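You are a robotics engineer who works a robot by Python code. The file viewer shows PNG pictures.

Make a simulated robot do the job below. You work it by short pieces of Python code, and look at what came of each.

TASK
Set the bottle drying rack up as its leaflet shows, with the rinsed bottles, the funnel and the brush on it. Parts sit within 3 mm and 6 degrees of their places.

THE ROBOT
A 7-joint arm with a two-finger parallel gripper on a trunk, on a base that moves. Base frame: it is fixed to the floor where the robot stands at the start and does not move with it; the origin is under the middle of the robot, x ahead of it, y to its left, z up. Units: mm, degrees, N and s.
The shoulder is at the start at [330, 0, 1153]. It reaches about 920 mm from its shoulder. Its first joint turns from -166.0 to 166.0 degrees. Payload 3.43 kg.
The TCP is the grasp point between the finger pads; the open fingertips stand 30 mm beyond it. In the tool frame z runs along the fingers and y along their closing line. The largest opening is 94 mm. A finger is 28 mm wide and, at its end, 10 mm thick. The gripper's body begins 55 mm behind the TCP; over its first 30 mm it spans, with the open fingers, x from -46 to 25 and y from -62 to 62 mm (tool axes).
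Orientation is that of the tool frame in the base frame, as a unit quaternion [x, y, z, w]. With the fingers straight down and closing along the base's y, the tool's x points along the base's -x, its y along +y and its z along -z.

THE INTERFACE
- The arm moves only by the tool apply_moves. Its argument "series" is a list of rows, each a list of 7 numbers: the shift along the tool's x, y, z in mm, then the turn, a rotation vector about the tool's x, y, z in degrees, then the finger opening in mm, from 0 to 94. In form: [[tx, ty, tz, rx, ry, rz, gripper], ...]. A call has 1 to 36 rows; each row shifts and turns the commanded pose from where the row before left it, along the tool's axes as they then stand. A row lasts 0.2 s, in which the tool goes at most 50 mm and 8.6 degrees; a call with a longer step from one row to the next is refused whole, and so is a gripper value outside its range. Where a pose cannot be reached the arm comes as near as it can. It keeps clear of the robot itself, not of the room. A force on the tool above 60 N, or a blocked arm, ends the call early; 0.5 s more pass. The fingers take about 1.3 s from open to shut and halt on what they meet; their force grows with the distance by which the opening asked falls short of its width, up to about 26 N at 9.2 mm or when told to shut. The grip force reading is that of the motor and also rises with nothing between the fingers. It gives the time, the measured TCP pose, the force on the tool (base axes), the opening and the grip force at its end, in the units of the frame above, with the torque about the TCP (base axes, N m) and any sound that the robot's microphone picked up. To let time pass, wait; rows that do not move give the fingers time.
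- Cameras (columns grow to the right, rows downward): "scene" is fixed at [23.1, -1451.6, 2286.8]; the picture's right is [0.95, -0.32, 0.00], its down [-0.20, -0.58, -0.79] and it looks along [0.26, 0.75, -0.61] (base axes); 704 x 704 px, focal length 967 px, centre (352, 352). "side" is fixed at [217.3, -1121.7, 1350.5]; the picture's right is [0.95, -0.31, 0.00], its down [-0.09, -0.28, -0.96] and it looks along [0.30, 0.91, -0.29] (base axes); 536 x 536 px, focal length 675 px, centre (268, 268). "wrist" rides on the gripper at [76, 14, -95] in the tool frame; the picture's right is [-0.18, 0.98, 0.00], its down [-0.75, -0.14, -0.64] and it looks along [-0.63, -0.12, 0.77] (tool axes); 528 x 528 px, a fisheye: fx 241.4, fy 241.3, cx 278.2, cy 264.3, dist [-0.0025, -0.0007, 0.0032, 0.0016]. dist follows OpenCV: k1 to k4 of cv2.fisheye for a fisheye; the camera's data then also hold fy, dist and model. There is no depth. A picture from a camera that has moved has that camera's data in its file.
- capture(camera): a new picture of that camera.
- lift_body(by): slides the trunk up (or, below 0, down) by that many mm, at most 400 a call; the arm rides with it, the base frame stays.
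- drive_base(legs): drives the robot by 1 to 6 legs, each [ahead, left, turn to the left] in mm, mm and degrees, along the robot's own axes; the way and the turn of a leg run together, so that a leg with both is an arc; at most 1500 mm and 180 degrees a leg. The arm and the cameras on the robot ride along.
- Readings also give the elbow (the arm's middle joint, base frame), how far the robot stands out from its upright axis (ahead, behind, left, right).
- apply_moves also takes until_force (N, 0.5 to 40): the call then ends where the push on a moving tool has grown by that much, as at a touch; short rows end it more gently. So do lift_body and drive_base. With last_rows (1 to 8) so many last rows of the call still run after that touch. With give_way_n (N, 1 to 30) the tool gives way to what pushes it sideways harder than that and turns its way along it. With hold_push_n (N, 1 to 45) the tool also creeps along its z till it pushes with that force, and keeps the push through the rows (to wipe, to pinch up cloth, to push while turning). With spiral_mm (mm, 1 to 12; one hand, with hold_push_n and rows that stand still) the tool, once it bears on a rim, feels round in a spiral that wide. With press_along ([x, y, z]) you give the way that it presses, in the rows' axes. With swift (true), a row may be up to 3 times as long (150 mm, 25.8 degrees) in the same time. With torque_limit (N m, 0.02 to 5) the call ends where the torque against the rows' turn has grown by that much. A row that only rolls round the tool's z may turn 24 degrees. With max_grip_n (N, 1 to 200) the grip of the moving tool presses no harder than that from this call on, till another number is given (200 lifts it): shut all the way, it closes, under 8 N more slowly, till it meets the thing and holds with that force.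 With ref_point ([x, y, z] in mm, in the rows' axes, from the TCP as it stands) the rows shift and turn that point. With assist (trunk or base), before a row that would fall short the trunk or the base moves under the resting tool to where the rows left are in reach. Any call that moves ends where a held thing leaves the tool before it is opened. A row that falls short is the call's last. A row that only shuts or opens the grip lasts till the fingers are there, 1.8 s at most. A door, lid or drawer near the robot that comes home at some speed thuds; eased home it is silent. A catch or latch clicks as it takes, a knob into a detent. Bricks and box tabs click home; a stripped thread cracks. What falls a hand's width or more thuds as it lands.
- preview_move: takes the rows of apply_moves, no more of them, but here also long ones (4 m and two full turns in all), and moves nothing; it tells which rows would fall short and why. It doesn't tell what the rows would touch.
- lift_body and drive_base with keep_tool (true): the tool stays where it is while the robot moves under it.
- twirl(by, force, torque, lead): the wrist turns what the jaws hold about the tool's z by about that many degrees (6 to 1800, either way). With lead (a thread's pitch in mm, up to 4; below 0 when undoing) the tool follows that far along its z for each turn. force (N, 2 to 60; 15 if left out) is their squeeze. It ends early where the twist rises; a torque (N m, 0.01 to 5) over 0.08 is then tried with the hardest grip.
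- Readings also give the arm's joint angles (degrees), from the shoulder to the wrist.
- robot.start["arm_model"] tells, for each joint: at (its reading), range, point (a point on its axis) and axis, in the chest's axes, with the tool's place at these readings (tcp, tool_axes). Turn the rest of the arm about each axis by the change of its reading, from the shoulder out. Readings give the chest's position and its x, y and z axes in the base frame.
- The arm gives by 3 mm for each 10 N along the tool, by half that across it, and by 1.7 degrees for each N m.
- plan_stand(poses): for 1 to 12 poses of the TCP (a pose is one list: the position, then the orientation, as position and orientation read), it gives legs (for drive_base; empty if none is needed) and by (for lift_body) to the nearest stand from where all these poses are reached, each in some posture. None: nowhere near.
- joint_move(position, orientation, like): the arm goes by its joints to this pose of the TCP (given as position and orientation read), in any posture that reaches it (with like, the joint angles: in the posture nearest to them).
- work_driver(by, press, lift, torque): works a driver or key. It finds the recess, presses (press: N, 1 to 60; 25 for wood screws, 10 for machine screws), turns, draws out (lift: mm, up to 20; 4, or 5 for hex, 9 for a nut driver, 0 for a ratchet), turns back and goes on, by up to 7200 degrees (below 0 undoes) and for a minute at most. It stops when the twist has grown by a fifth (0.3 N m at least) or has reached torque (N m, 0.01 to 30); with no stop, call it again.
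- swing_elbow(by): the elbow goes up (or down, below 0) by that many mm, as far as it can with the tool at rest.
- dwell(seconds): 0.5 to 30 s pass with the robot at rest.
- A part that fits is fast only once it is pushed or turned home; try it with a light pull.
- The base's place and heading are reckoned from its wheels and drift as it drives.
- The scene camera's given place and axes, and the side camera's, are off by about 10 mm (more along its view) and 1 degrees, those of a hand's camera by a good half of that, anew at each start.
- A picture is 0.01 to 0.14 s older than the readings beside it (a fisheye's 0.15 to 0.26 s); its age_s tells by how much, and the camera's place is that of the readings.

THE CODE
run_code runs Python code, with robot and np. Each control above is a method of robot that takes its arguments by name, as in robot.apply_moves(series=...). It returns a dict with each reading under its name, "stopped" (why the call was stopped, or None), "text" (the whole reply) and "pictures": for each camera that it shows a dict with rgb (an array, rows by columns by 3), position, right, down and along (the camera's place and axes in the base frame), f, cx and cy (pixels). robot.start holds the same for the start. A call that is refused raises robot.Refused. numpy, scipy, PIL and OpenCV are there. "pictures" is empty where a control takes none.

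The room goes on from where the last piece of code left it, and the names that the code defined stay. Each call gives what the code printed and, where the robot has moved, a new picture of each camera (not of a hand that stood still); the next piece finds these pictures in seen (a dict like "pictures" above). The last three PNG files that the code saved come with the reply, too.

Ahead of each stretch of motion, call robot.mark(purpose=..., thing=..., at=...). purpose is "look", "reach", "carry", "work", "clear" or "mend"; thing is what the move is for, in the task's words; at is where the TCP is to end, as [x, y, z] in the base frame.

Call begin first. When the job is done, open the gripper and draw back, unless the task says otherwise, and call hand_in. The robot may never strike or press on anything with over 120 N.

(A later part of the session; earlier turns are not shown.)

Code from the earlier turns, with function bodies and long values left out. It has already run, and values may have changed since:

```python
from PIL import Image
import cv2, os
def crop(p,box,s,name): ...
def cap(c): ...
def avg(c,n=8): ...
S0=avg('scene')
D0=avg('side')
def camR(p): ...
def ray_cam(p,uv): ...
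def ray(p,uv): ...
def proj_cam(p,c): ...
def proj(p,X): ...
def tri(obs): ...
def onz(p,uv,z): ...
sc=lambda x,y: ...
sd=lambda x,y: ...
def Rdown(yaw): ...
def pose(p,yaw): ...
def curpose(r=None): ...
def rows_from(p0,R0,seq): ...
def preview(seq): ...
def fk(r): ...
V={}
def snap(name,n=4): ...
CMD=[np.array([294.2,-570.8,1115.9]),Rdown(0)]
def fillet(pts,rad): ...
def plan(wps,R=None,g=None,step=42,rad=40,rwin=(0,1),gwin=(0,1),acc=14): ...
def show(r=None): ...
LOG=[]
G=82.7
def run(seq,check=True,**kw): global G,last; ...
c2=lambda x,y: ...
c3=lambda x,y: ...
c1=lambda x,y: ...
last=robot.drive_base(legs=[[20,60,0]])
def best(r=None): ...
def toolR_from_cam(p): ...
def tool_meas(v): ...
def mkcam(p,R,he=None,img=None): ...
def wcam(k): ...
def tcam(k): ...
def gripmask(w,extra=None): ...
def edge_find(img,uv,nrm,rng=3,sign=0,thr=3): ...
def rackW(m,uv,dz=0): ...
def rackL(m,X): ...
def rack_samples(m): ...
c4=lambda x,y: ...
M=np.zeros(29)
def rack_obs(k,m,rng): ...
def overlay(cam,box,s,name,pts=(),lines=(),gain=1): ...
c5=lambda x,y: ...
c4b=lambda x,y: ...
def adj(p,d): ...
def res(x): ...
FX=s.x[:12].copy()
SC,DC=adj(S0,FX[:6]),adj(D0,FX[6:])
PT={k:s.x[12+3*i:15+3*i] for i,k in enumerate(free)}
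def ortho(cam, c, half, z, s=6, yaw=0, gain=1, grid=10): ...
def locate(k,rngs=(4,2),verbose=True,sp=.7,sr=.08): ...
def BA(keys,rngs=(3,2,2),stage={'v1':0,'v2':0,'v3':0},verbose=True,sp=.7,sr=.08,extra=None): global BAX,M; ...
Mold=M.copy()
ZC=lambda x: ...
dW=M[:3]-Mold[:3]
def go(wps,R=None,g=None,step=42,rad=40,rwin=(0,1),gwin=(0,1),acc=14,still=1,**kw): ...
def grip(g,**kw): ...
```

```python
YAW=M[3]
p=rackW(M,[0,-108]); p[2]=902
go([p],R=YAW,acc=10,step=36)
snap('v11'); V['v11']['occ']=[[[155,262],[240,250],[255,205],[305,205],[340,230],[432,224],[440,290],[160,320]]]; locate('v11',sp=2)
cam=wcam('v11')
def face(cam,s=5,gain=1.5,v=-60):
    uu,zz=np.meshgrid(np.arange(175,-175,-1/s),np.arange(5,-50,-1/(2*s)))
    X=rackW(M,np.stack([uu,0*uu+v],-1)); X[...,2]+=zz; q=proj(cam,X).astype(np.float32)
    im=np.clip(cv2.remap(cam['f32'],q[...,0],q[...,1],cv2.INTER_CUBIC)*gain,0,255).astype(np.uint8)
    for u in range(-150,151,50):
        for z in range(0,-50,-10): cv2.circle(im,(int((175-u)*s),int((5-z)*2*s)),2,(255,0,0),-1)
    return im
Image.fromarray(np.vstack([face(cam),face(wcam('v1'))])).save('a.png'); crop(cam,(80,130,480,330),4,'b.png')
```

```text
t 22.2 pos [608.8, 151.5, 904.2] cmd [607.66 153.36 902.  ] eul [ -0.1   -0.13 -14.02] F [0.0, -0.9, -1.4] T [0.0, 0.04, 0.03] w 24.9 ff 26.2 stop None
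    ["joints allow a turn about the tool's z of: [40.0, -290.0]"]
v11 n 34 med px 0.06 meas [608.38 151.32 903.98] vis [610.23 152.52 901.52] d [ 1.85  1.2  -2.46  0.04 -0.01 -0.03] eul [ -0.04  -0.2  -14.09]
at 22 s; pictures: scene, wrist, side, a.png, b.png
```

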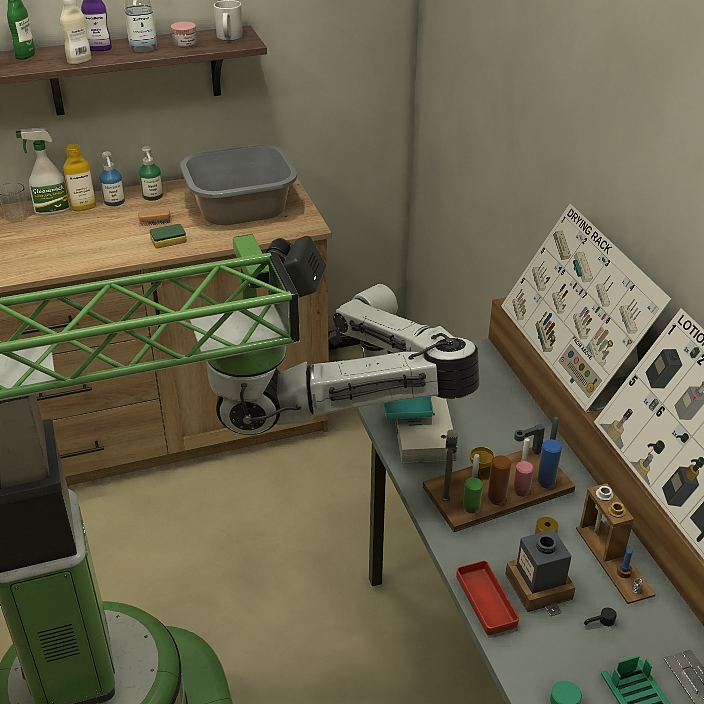

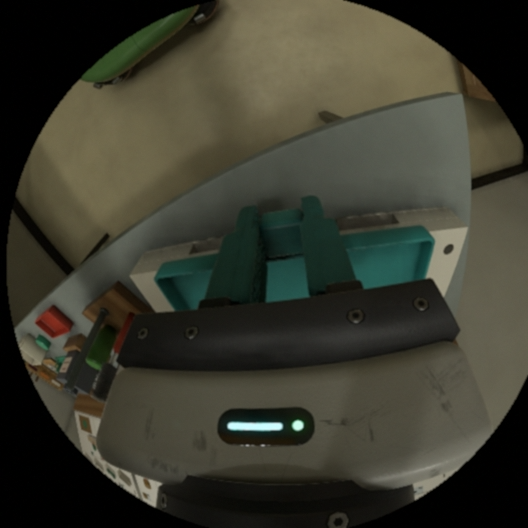

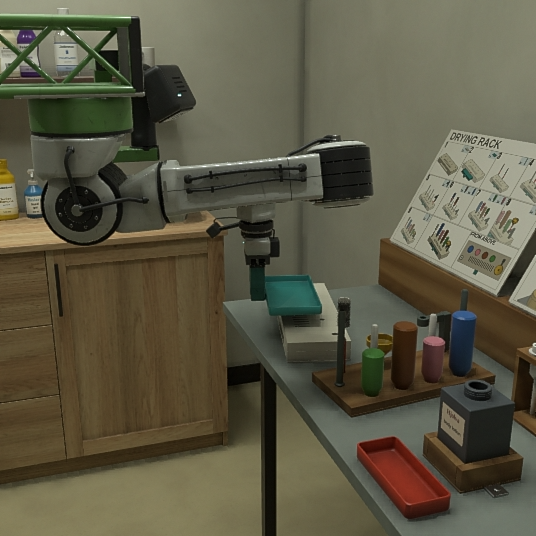

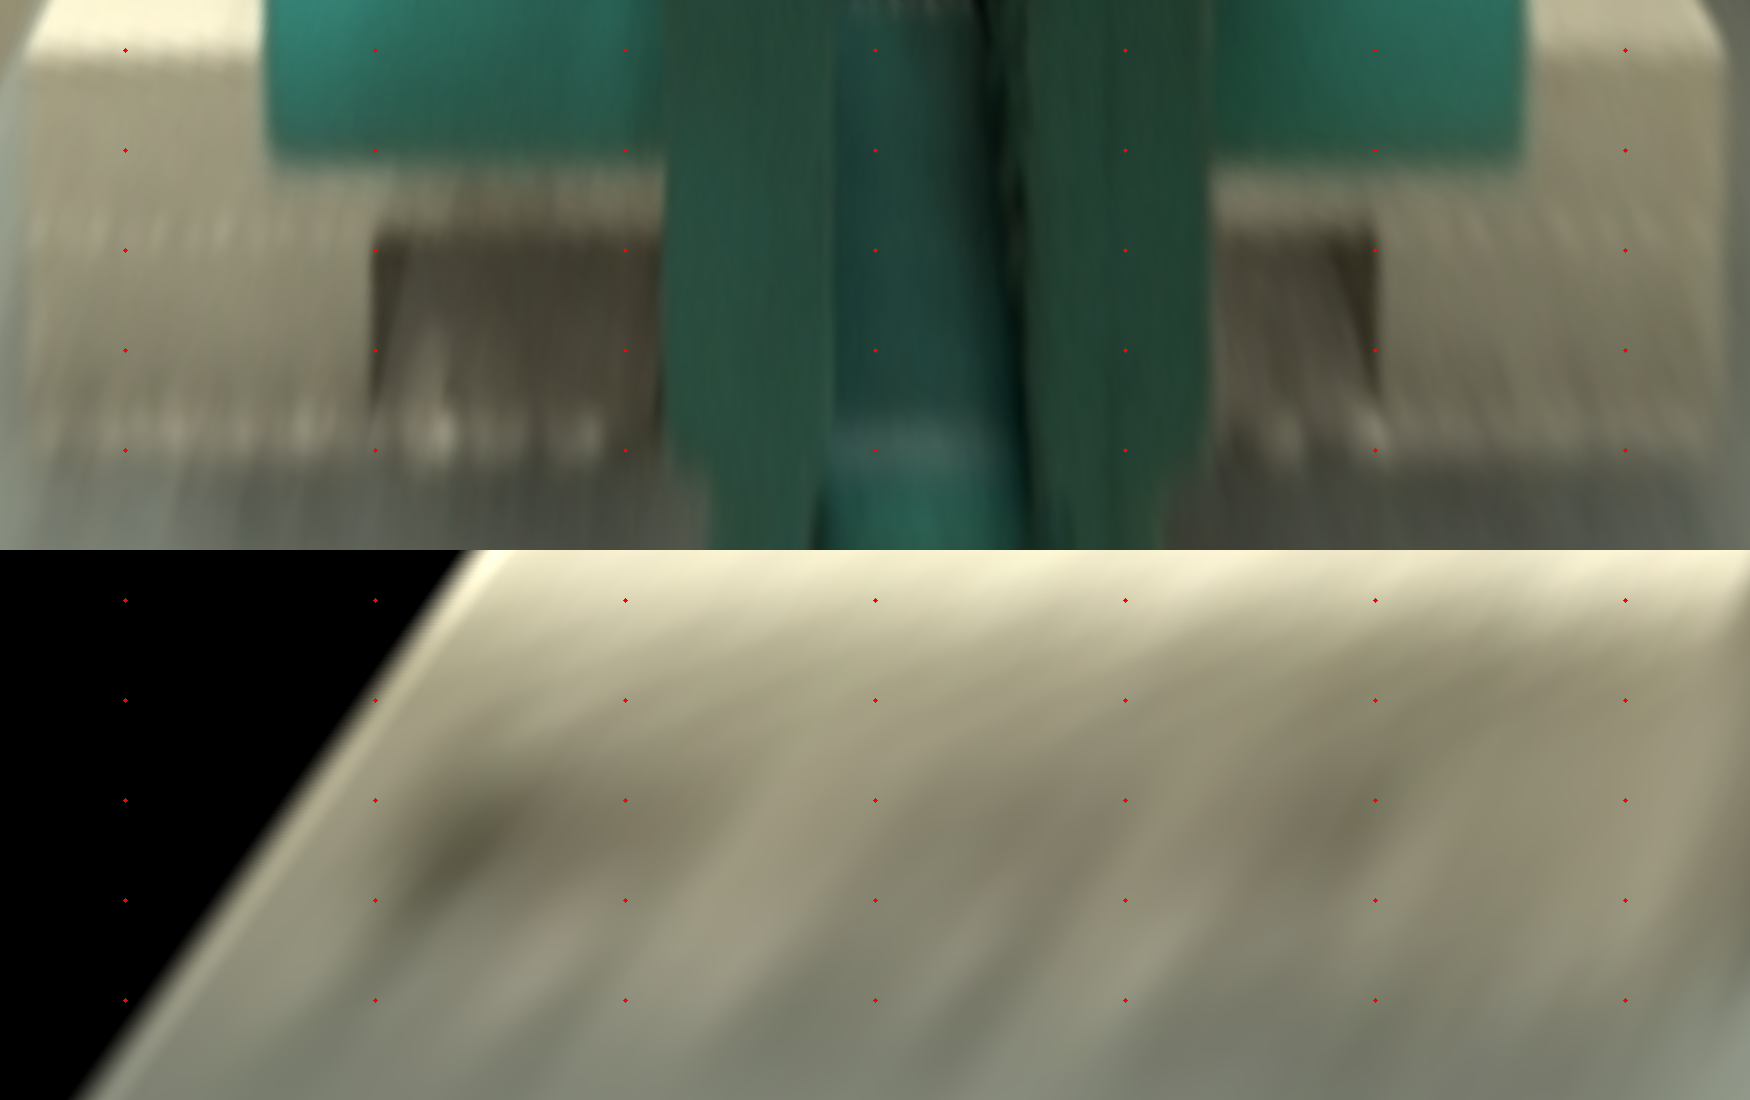

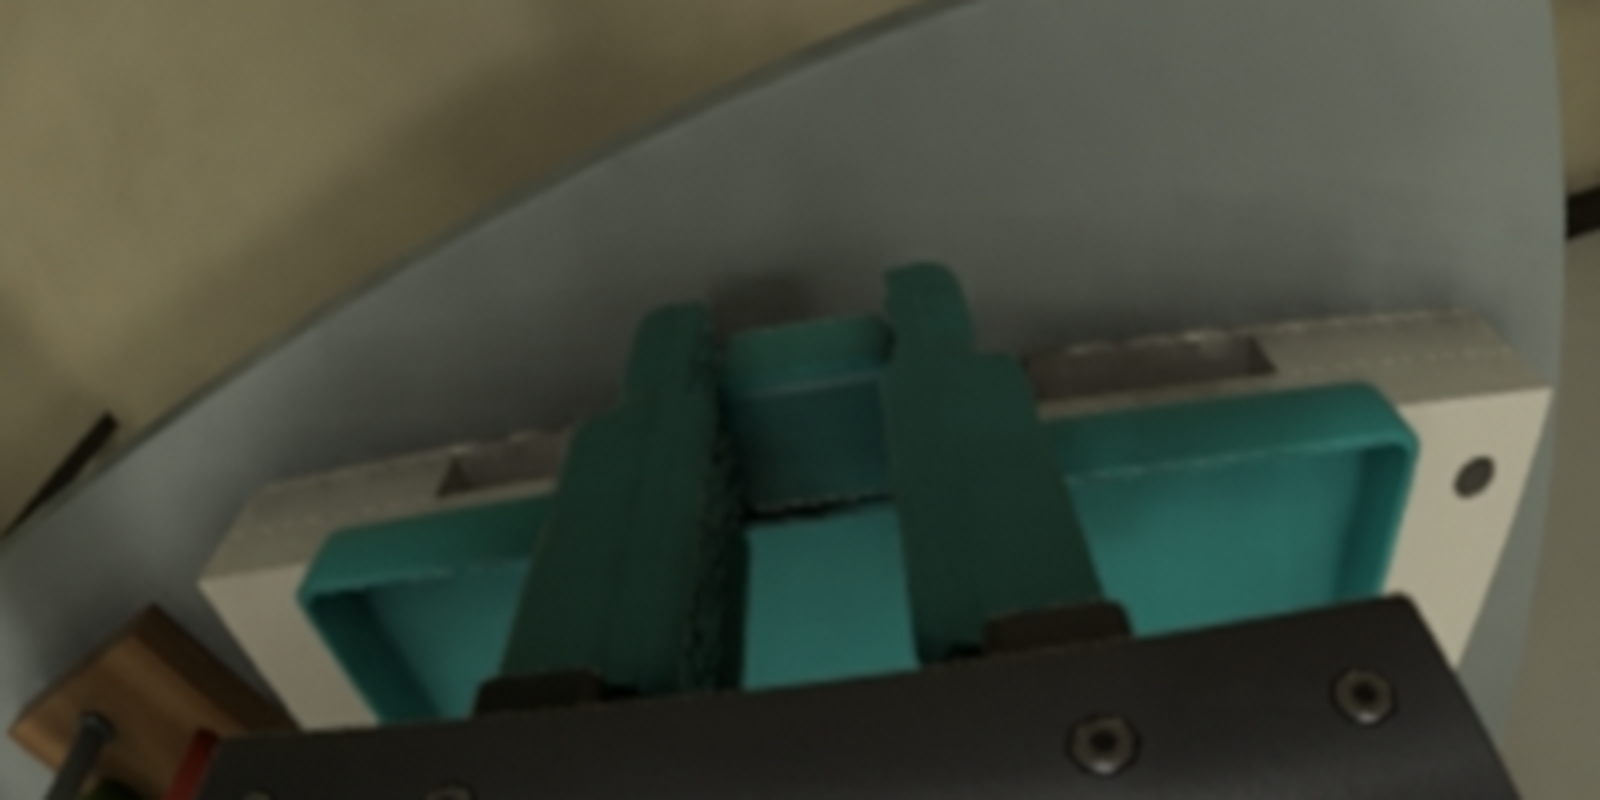

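```python
def hcam(k): return mkcam(np.zeros(3),Rdown(0),img=V[k]['w'])   # tool at the origin, pointing down
Image.fromarray(np.vstack([ortho(hcam('v10'),(30,0),(112,28),-15.6,7,0,1.7),ortho(hcam('v10'),(30,0),(112,28),-31.8,7,0,1.7)])).save('a.png')
a=rackW(M,[0.7,-212]); a[2]=902; b=rackW(M,[0.7,-212]); b[2]=838; c=rackW(M,[0.7,-193]); c[2]=838
go([a,b,c],rad=[25,12],acc=8,step=28,still=2)
snap('v12'); V['v12']['occ']=V['v11']['occ']; 
crop(V['v12']['w'],(80,160,480,400),4,'b.png'); crop(V['v12']['d'],(200,270,360,370),9,'c.png')
```

```text
t 24.7 pos [526.4, 173.5, 839.1] cmd [525.42 174.83 838.  ] eul [ -0.1   -0.13 -14.02] F [0.3, -0.2, -1.0] T [0.01, 0.07, -0.01] w 24.9 ff 26.2 stop None
    ['mean force: [0.02, -0.27, -0.67]', "joints allow a turn about the tool's z of: [30.0, -320.0]"]
at 25 s; pictures: scene, wrist, side, a.png, b.png, c.png
```

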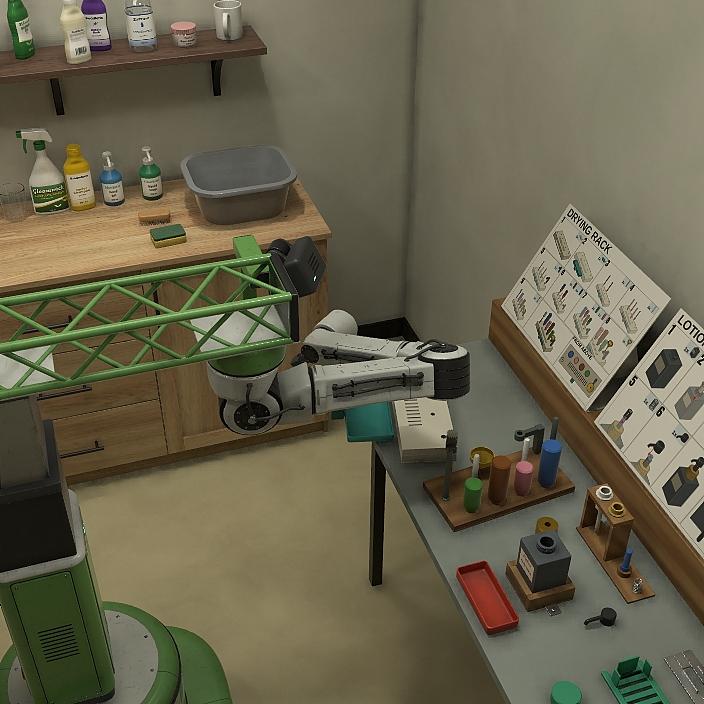

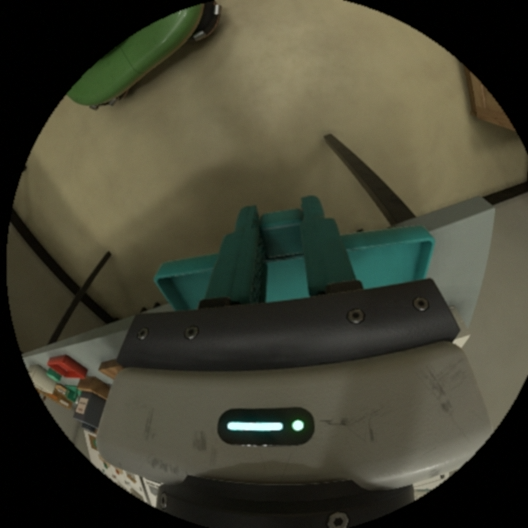

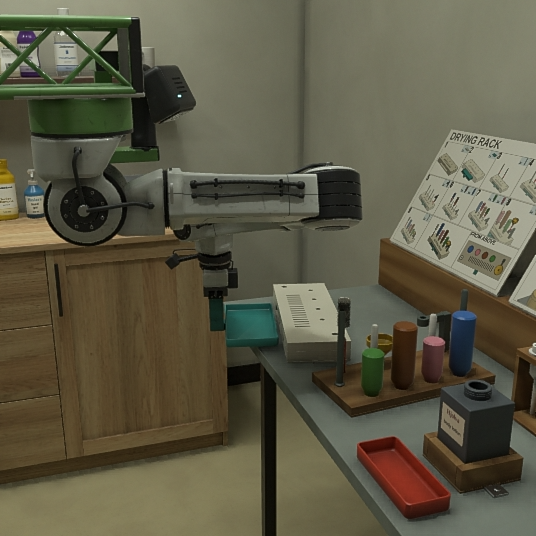

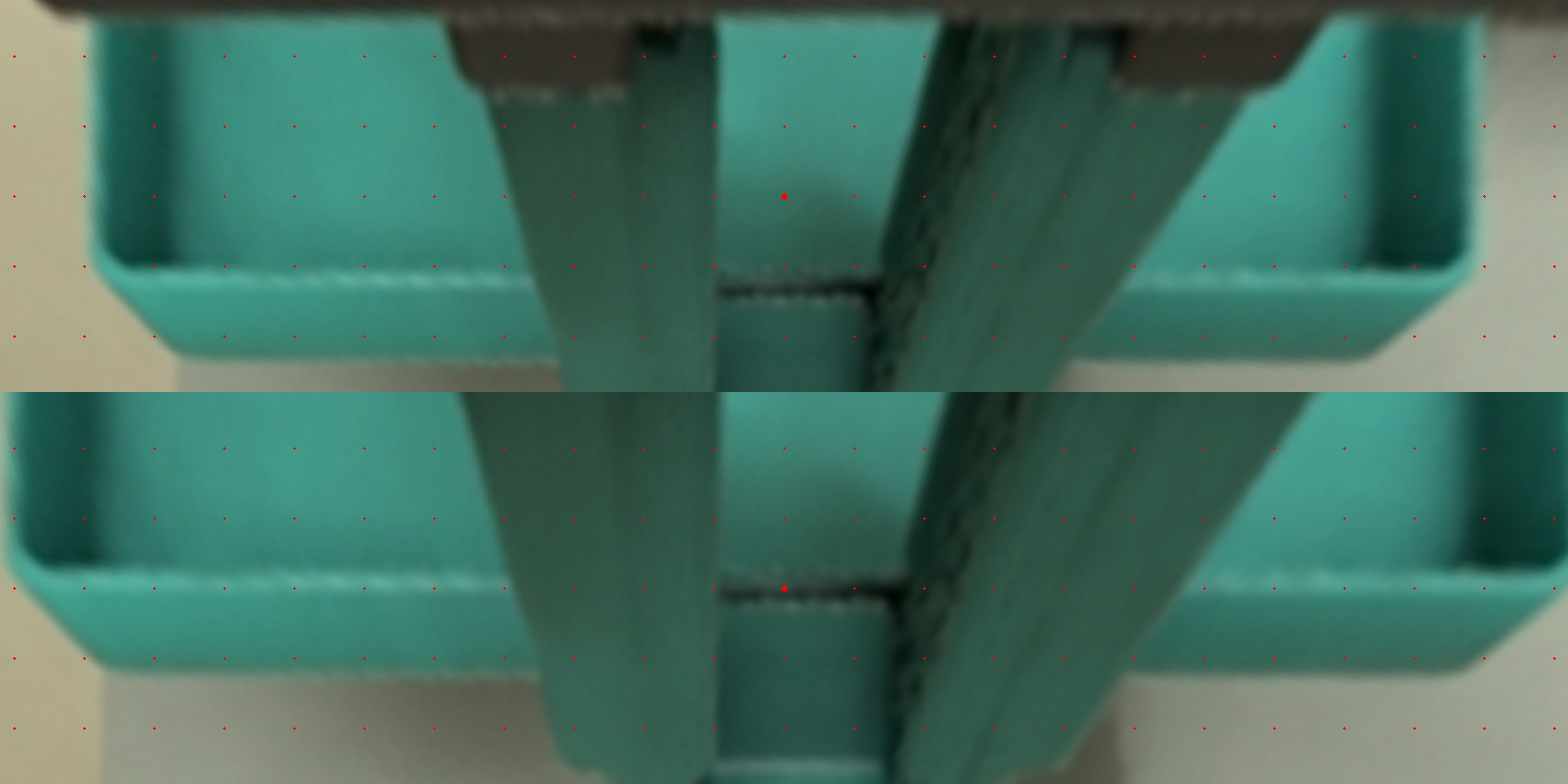

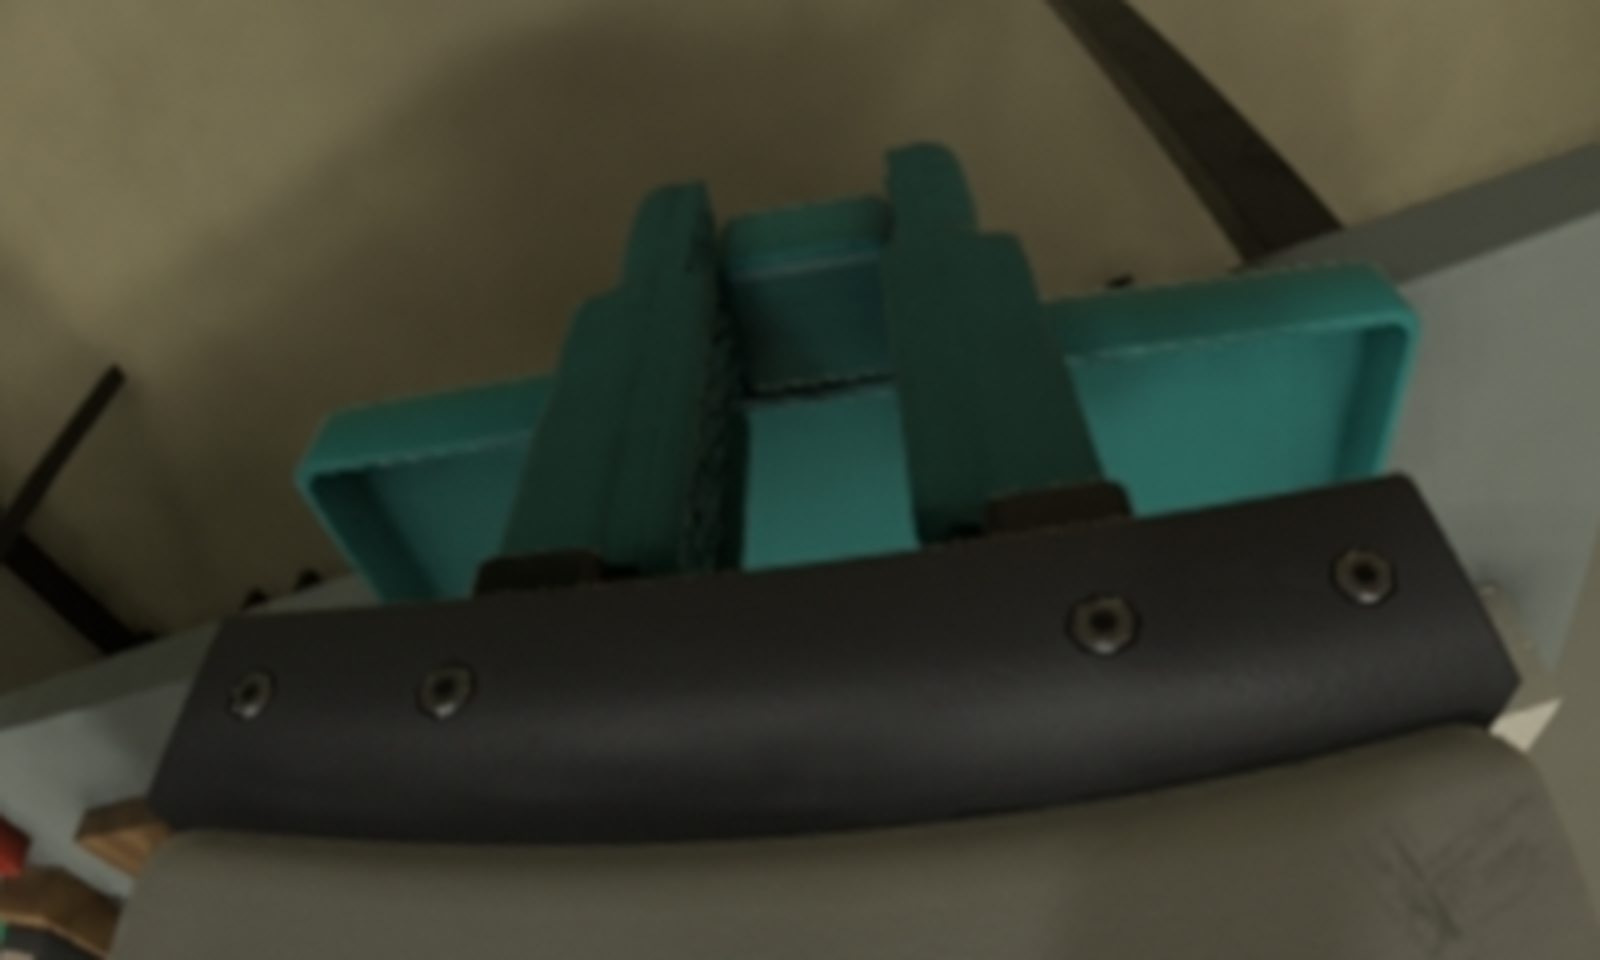

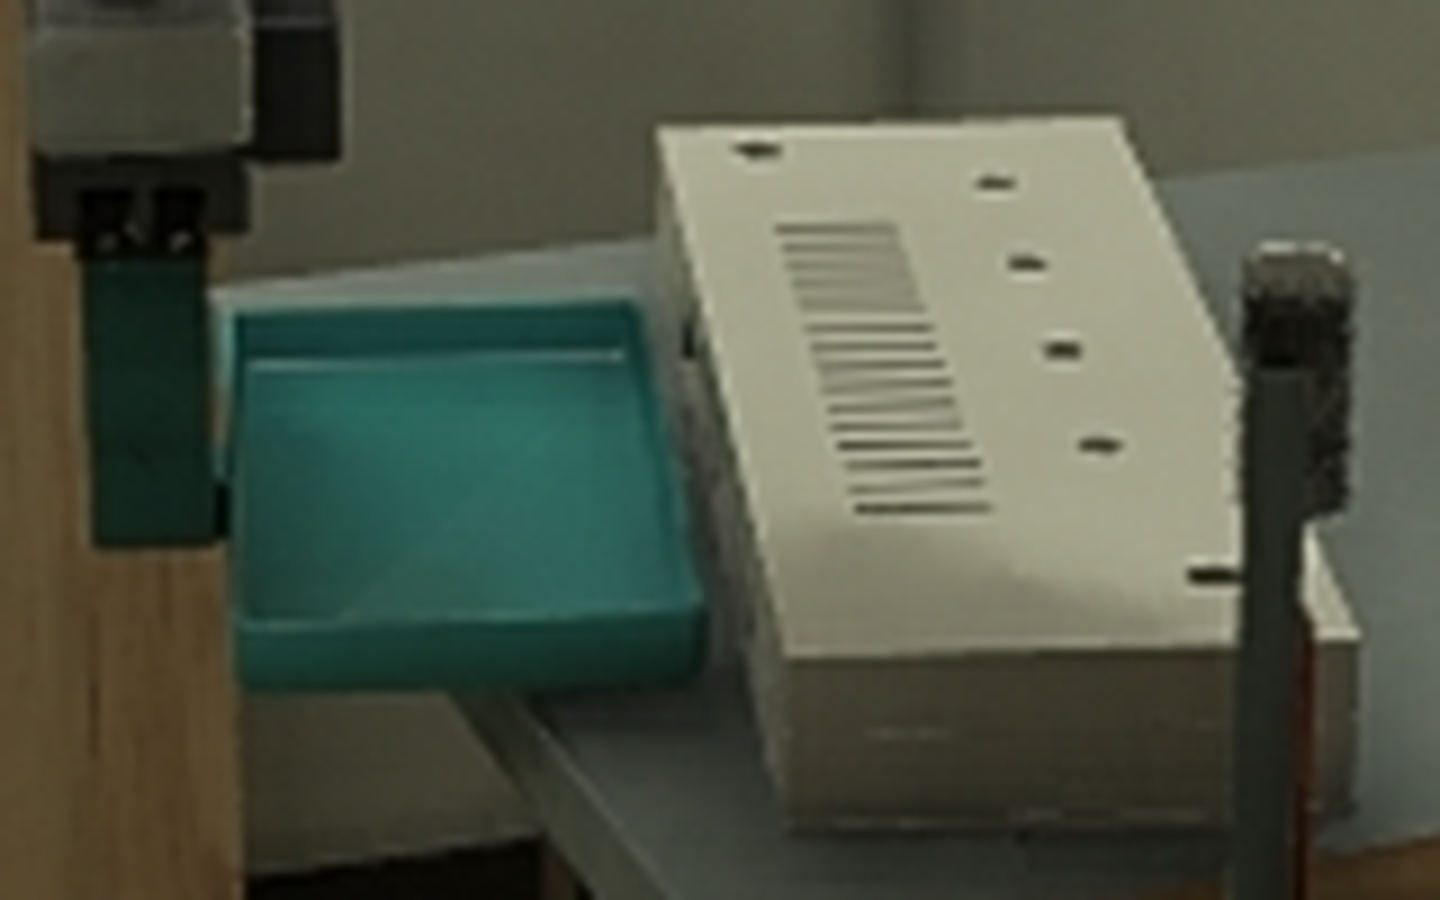

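```python
SC['position']=S0['position']+FX[:3]+dW; DC['position']=D0['position']+FX[6:9]+dW
PW={k:v+dW for k,v in PT.items()}
def dcam(k): q=dict(DC); q['f32']=V[k]['d']['f32']; q['rgb']=V[k]['d']['rgb']; return q
def scam(k): q=dict(SC); q['f32']=V[k]['s']['f32']; q['rgb']=V[k]['s']['rgb']; return q
pm,Rm=tool_meas(V['v12'])[:2]; print(rackL(M,pm),rackL(M,CMD[0]),[rackL(M,V[k]['ba'][0])-rackL(M,V[k]['cmd'][0]) for k in ('v9','v10','v11')])
print(proj(mkcam(pm,Rm),rackW(M,[170,-60])),proj(mkcam(pm+[1.85,1.2,-2.46],Rm),rackW(M,[170,-60])),'seen',80+1561/4-.5,160+698/4-.5)
def rect(u,v0,v1,dz): return rackW(M,[[u,v0],[u,v1],[-u,v1],[-u,v0],[u,v0]],dz)
overlay(dcam('v12'),(210,280,310,365),14,'a.png',lines=[rect(99.5,-174,-70,-20.3),rect(99.5,-174,-70,-36.3),rect(170,-60,60,0)],gain=1.5)
```

```text
[  -1.43 -192.24   -3.25] [   0.7  -193.     -3.84] [array([-0.39,  1.06,  0.88]), array([-0.65,  0.22,  0.06]), array([-0.19,  2.69, -0.48])]
[470.51 333.84] [470.86 335.33] seen 469.75 334.0
at 25 s; pictures: a.png
```

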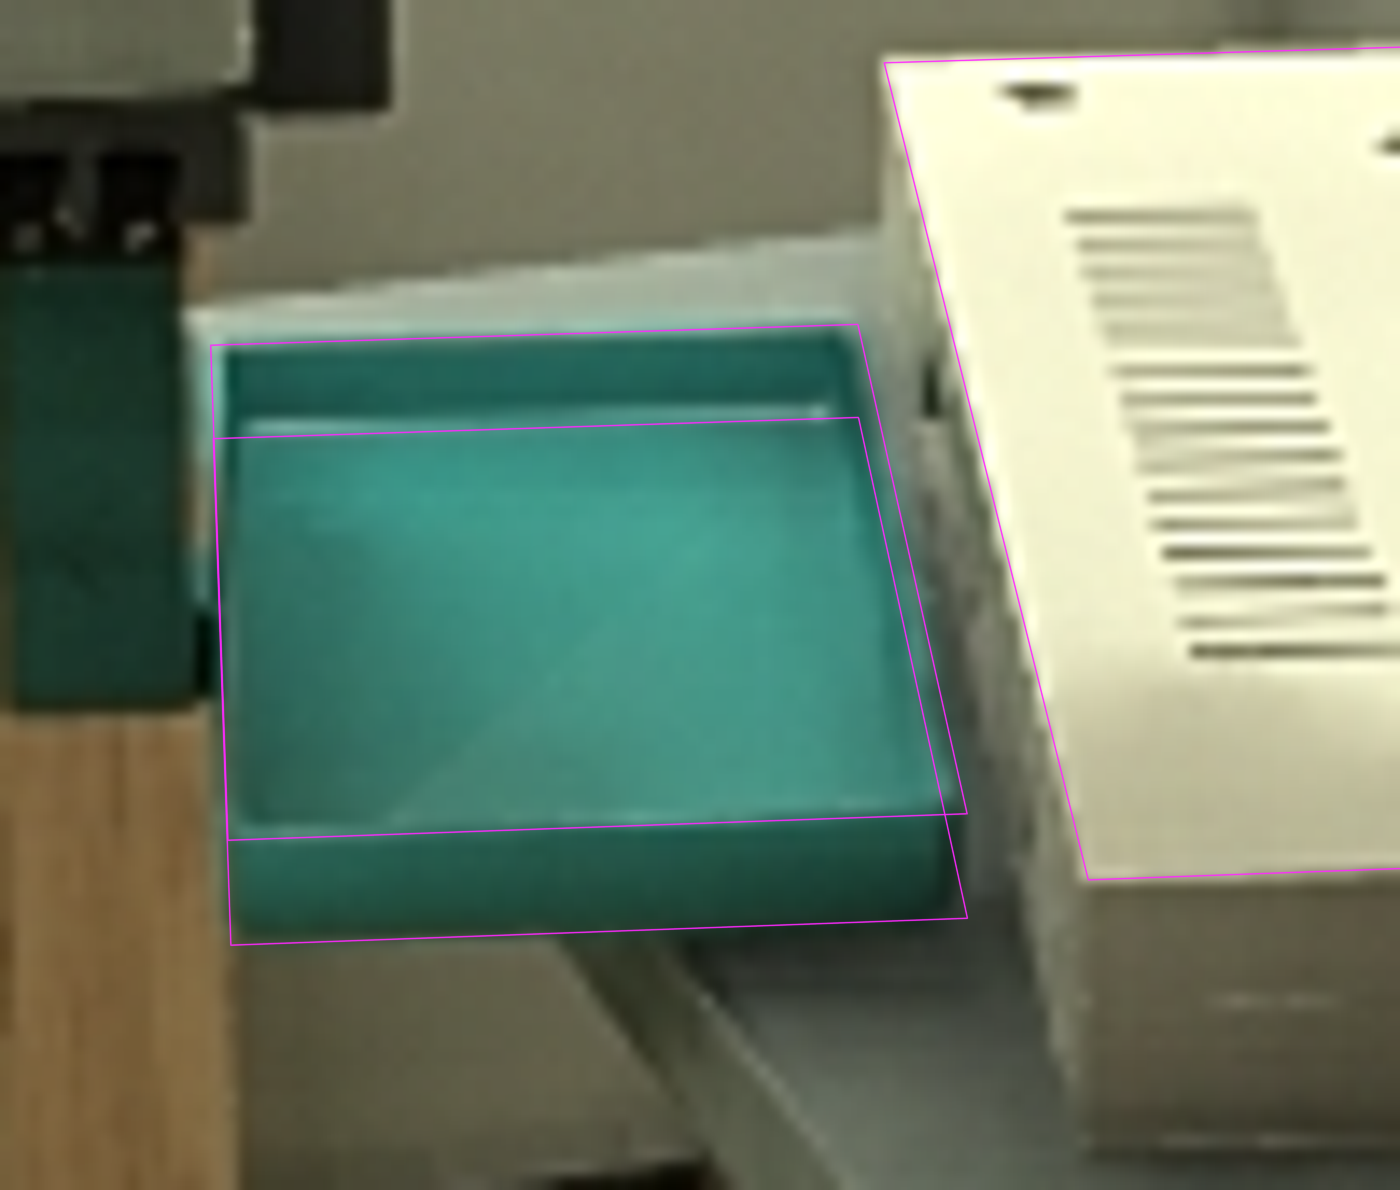

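```python
def rp(u,v,z): p=rackW(M,[u,v]); p[2]=z; return p
robot.mark(purpose='carry',thing='drip tray of the drying rack',at=rp(0,-77,837).round().tolist())
go([rp(.9,-187,837.6),rp(.9,-86,837.4)],rad=2,step=5,acc=5,until_force=3.5,still=2)
snap('v13'); V['v13']['occ']=V['v11']['occ']; locate('v13',sp=2); print(rackL(M,V['v13']['ba'][0]),rackL(M,CMD[0]))
crop(V['v13']['w'],(80,160,500,400),3.8,'b.png'); crop(V['v13']['d'],(200,270,360,370),9,'c.png')
```

```text
t 27.4 pos [565.5, 163.5, 837.9] cmd [629.21 148.85 837.4 ] eul [ -0.1   -0.13 -14.02] F [0.7, -0.4, -1.1] T [-0.01, 0.11, 0.03] w 24.9 ff 25.7 stop stopped in row 11: the force on the tool changed by as much as was asked; the commanded pose now lies on the row's line, as far along as the tool got
    ["joints allow a turn about the tool's z of: [40.0, -310.0]", "stopped in row 11: the force on the tool changed by as much as was asked; the commanded pose now lies on the row's line, as far along as the tool got"]
ENDED EARLY, cmd reset [565.91 163.68 839.08]
v13 n 11 med px 0.04 meas [565.7  163.27 838.78] vis [565.81 163.61 838.05] d [ 0.11  0.34 -0.73 -0.    0.01  0.  ] eul [ -0.1   -0.14 -14.11]
[  -0.3  -151.09   -3.79] [  -0.2  -151.01   -2.76]
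at 27 s; pictures: scene, wrist, side, b.png, c.png
```

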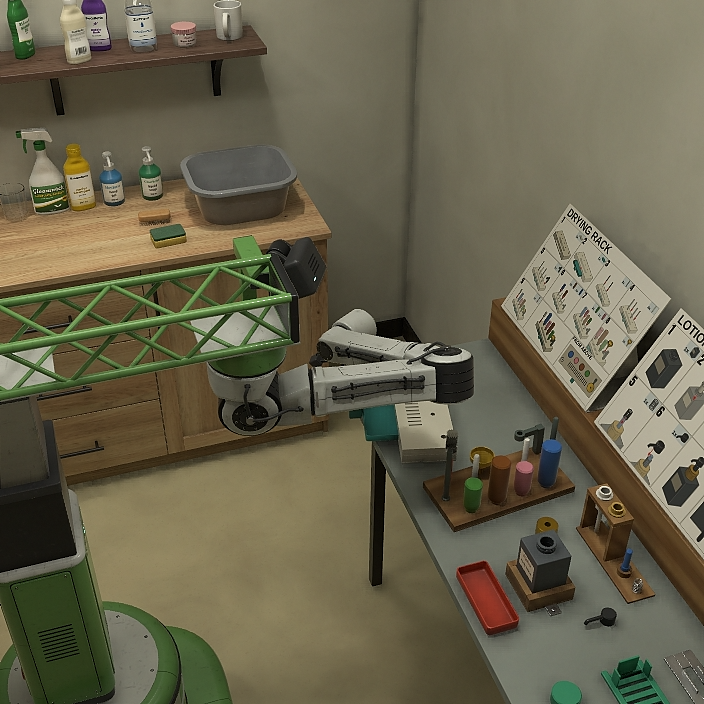

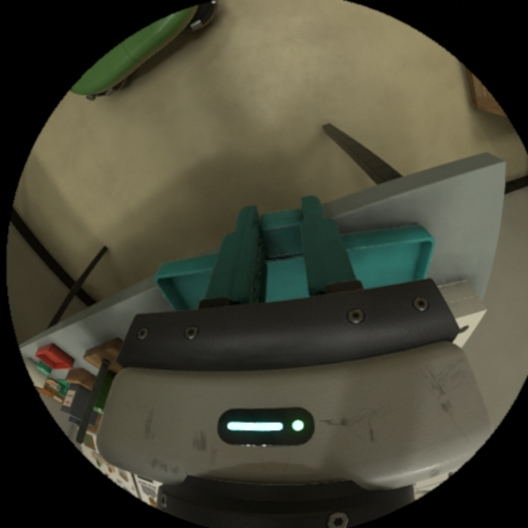

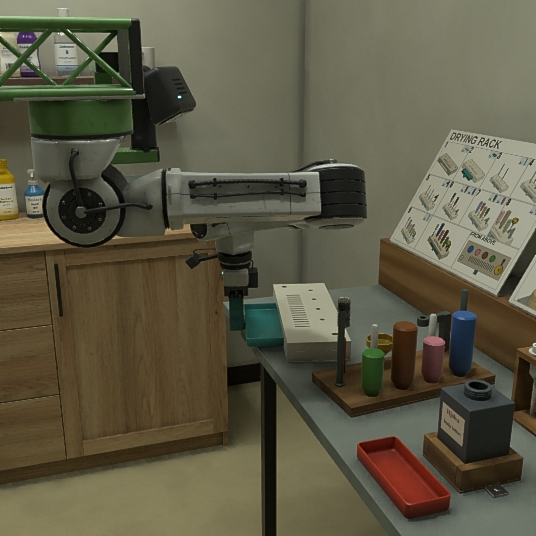

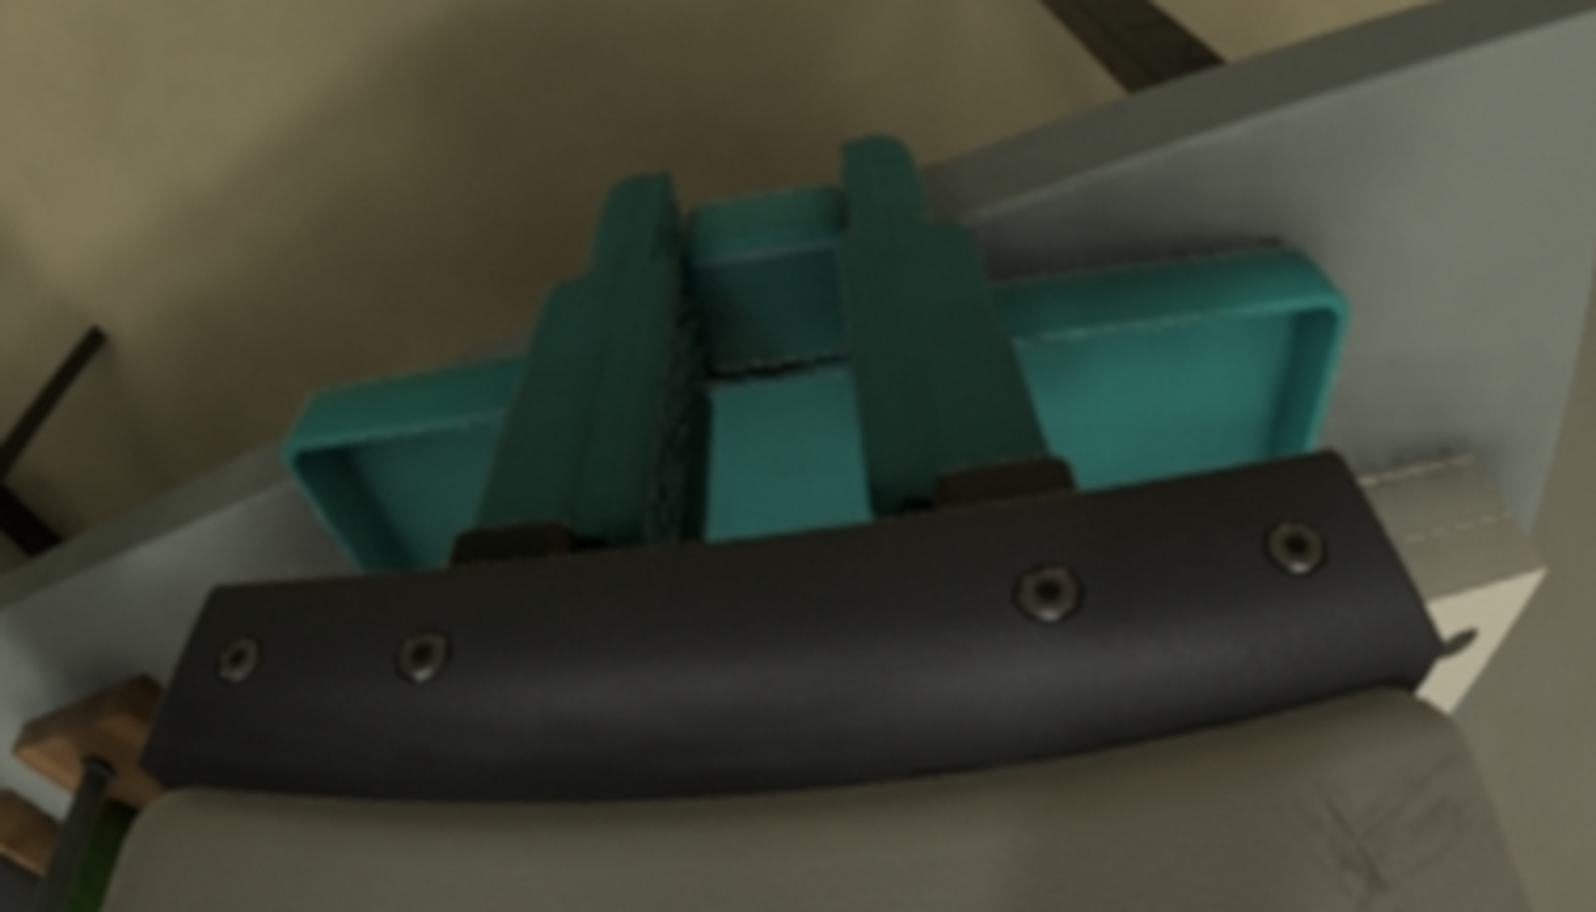

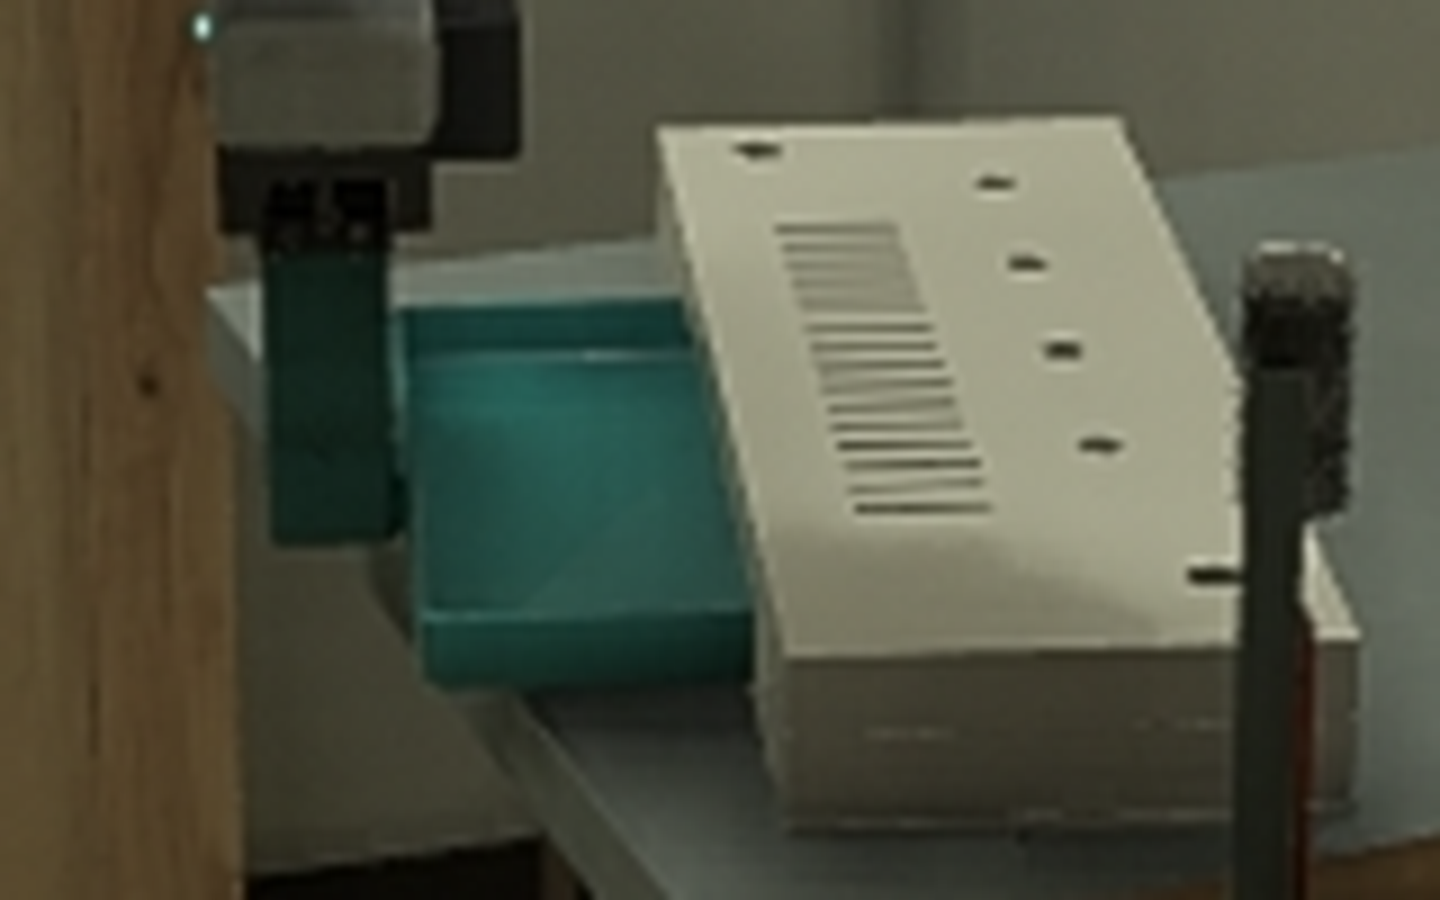

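```python
CMD[0]=rp(.9,-151.8,837.55)
def run(seq,check=True,**kw):
    global last,G
    for i in range(0,len(seq),36):
        part=seq[i:i+36]; rows=rows_from(CMD[0],CMD[1],part); start=(CMD[0].copy(),CMD[1],G)
        if check:
            t=robot.preview_move(series=rows)['text']
            if 'every row is in reach' not in t: raise RuntimeError(t)
        last=robot.apply_moves(series=rows,**kw)
        CMD[0],CMD[1],G=np.array(part[-1][0],float),part[-1][1],part[-1][2]
        early=bool(last['stopped']) or 'out of reach' in last['text']
        if early:
            pm=(np.array(last['position'],float)+fk(last)[0])/2-OFF
            if "on the row's line" in last['text']:
                al=[start]+list(part); C=np.concatenate([np.linspace(al[j][0],al[j+1][0],50) for j in range(len(part))]); j=np.argmin(np.linalg.norm(C-pm,axis=1))
                CMD[0]=C[j]; CMD[1]=al[j//50+1][1]; G=al[j//50+1][2]
            else: CMD[0]=pm
        LOG.append(({k:v for k,v in last.items() if k!='pictures'},CMD[0].copy(),CMD[1]))
        show()
        if early: break
    return last
OFF=np.array([0.3,-1.7,1.2])
go([rp(.9,-84,837.2)],step=5,acc=5,until_force=6,still=2)
snap('v14'); V['v14']['occ']=V['v11']['occ']; locate('v14',sp=2); print(rackL(M,V['v14']['ba'][0]),rackL(M,CMD[0]))
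crop(V['v14']['w'],(80,160,500,400),3.8,'b.png'); crop(V['v14']['d'],(200,270,360,370),9,'c.png')
```

```text
t 30.9 pos [632.2, 147.4, 838.6] cmd [631.15 148.36 837.2 ] eul [ -0.1   -0.13 -14.02] F [-0.3, 0.1, -0.4] T [0.04, 0.04, 0.0] w 24.9 ff 25.8 stop None
    ['mean force: [-0.28, -0.02, -0.97]', "joints allow a turn about the tool's z of: [50.0, -290.0]"]
v14 n 47 med px 0.06 meas [632.61 147.16 838.48] vis [633.44 147.81 837.38] d [ 0.83  0.65 -1.1   0.05  0.   -0.04] eul [ -0.06  -0.15 -14.14]
[  0.93 -81.65  -4.46] [  0.9  -84.    -4.64]
at 31 s; pictures: scene, wrist, side, b.png, c.png
```

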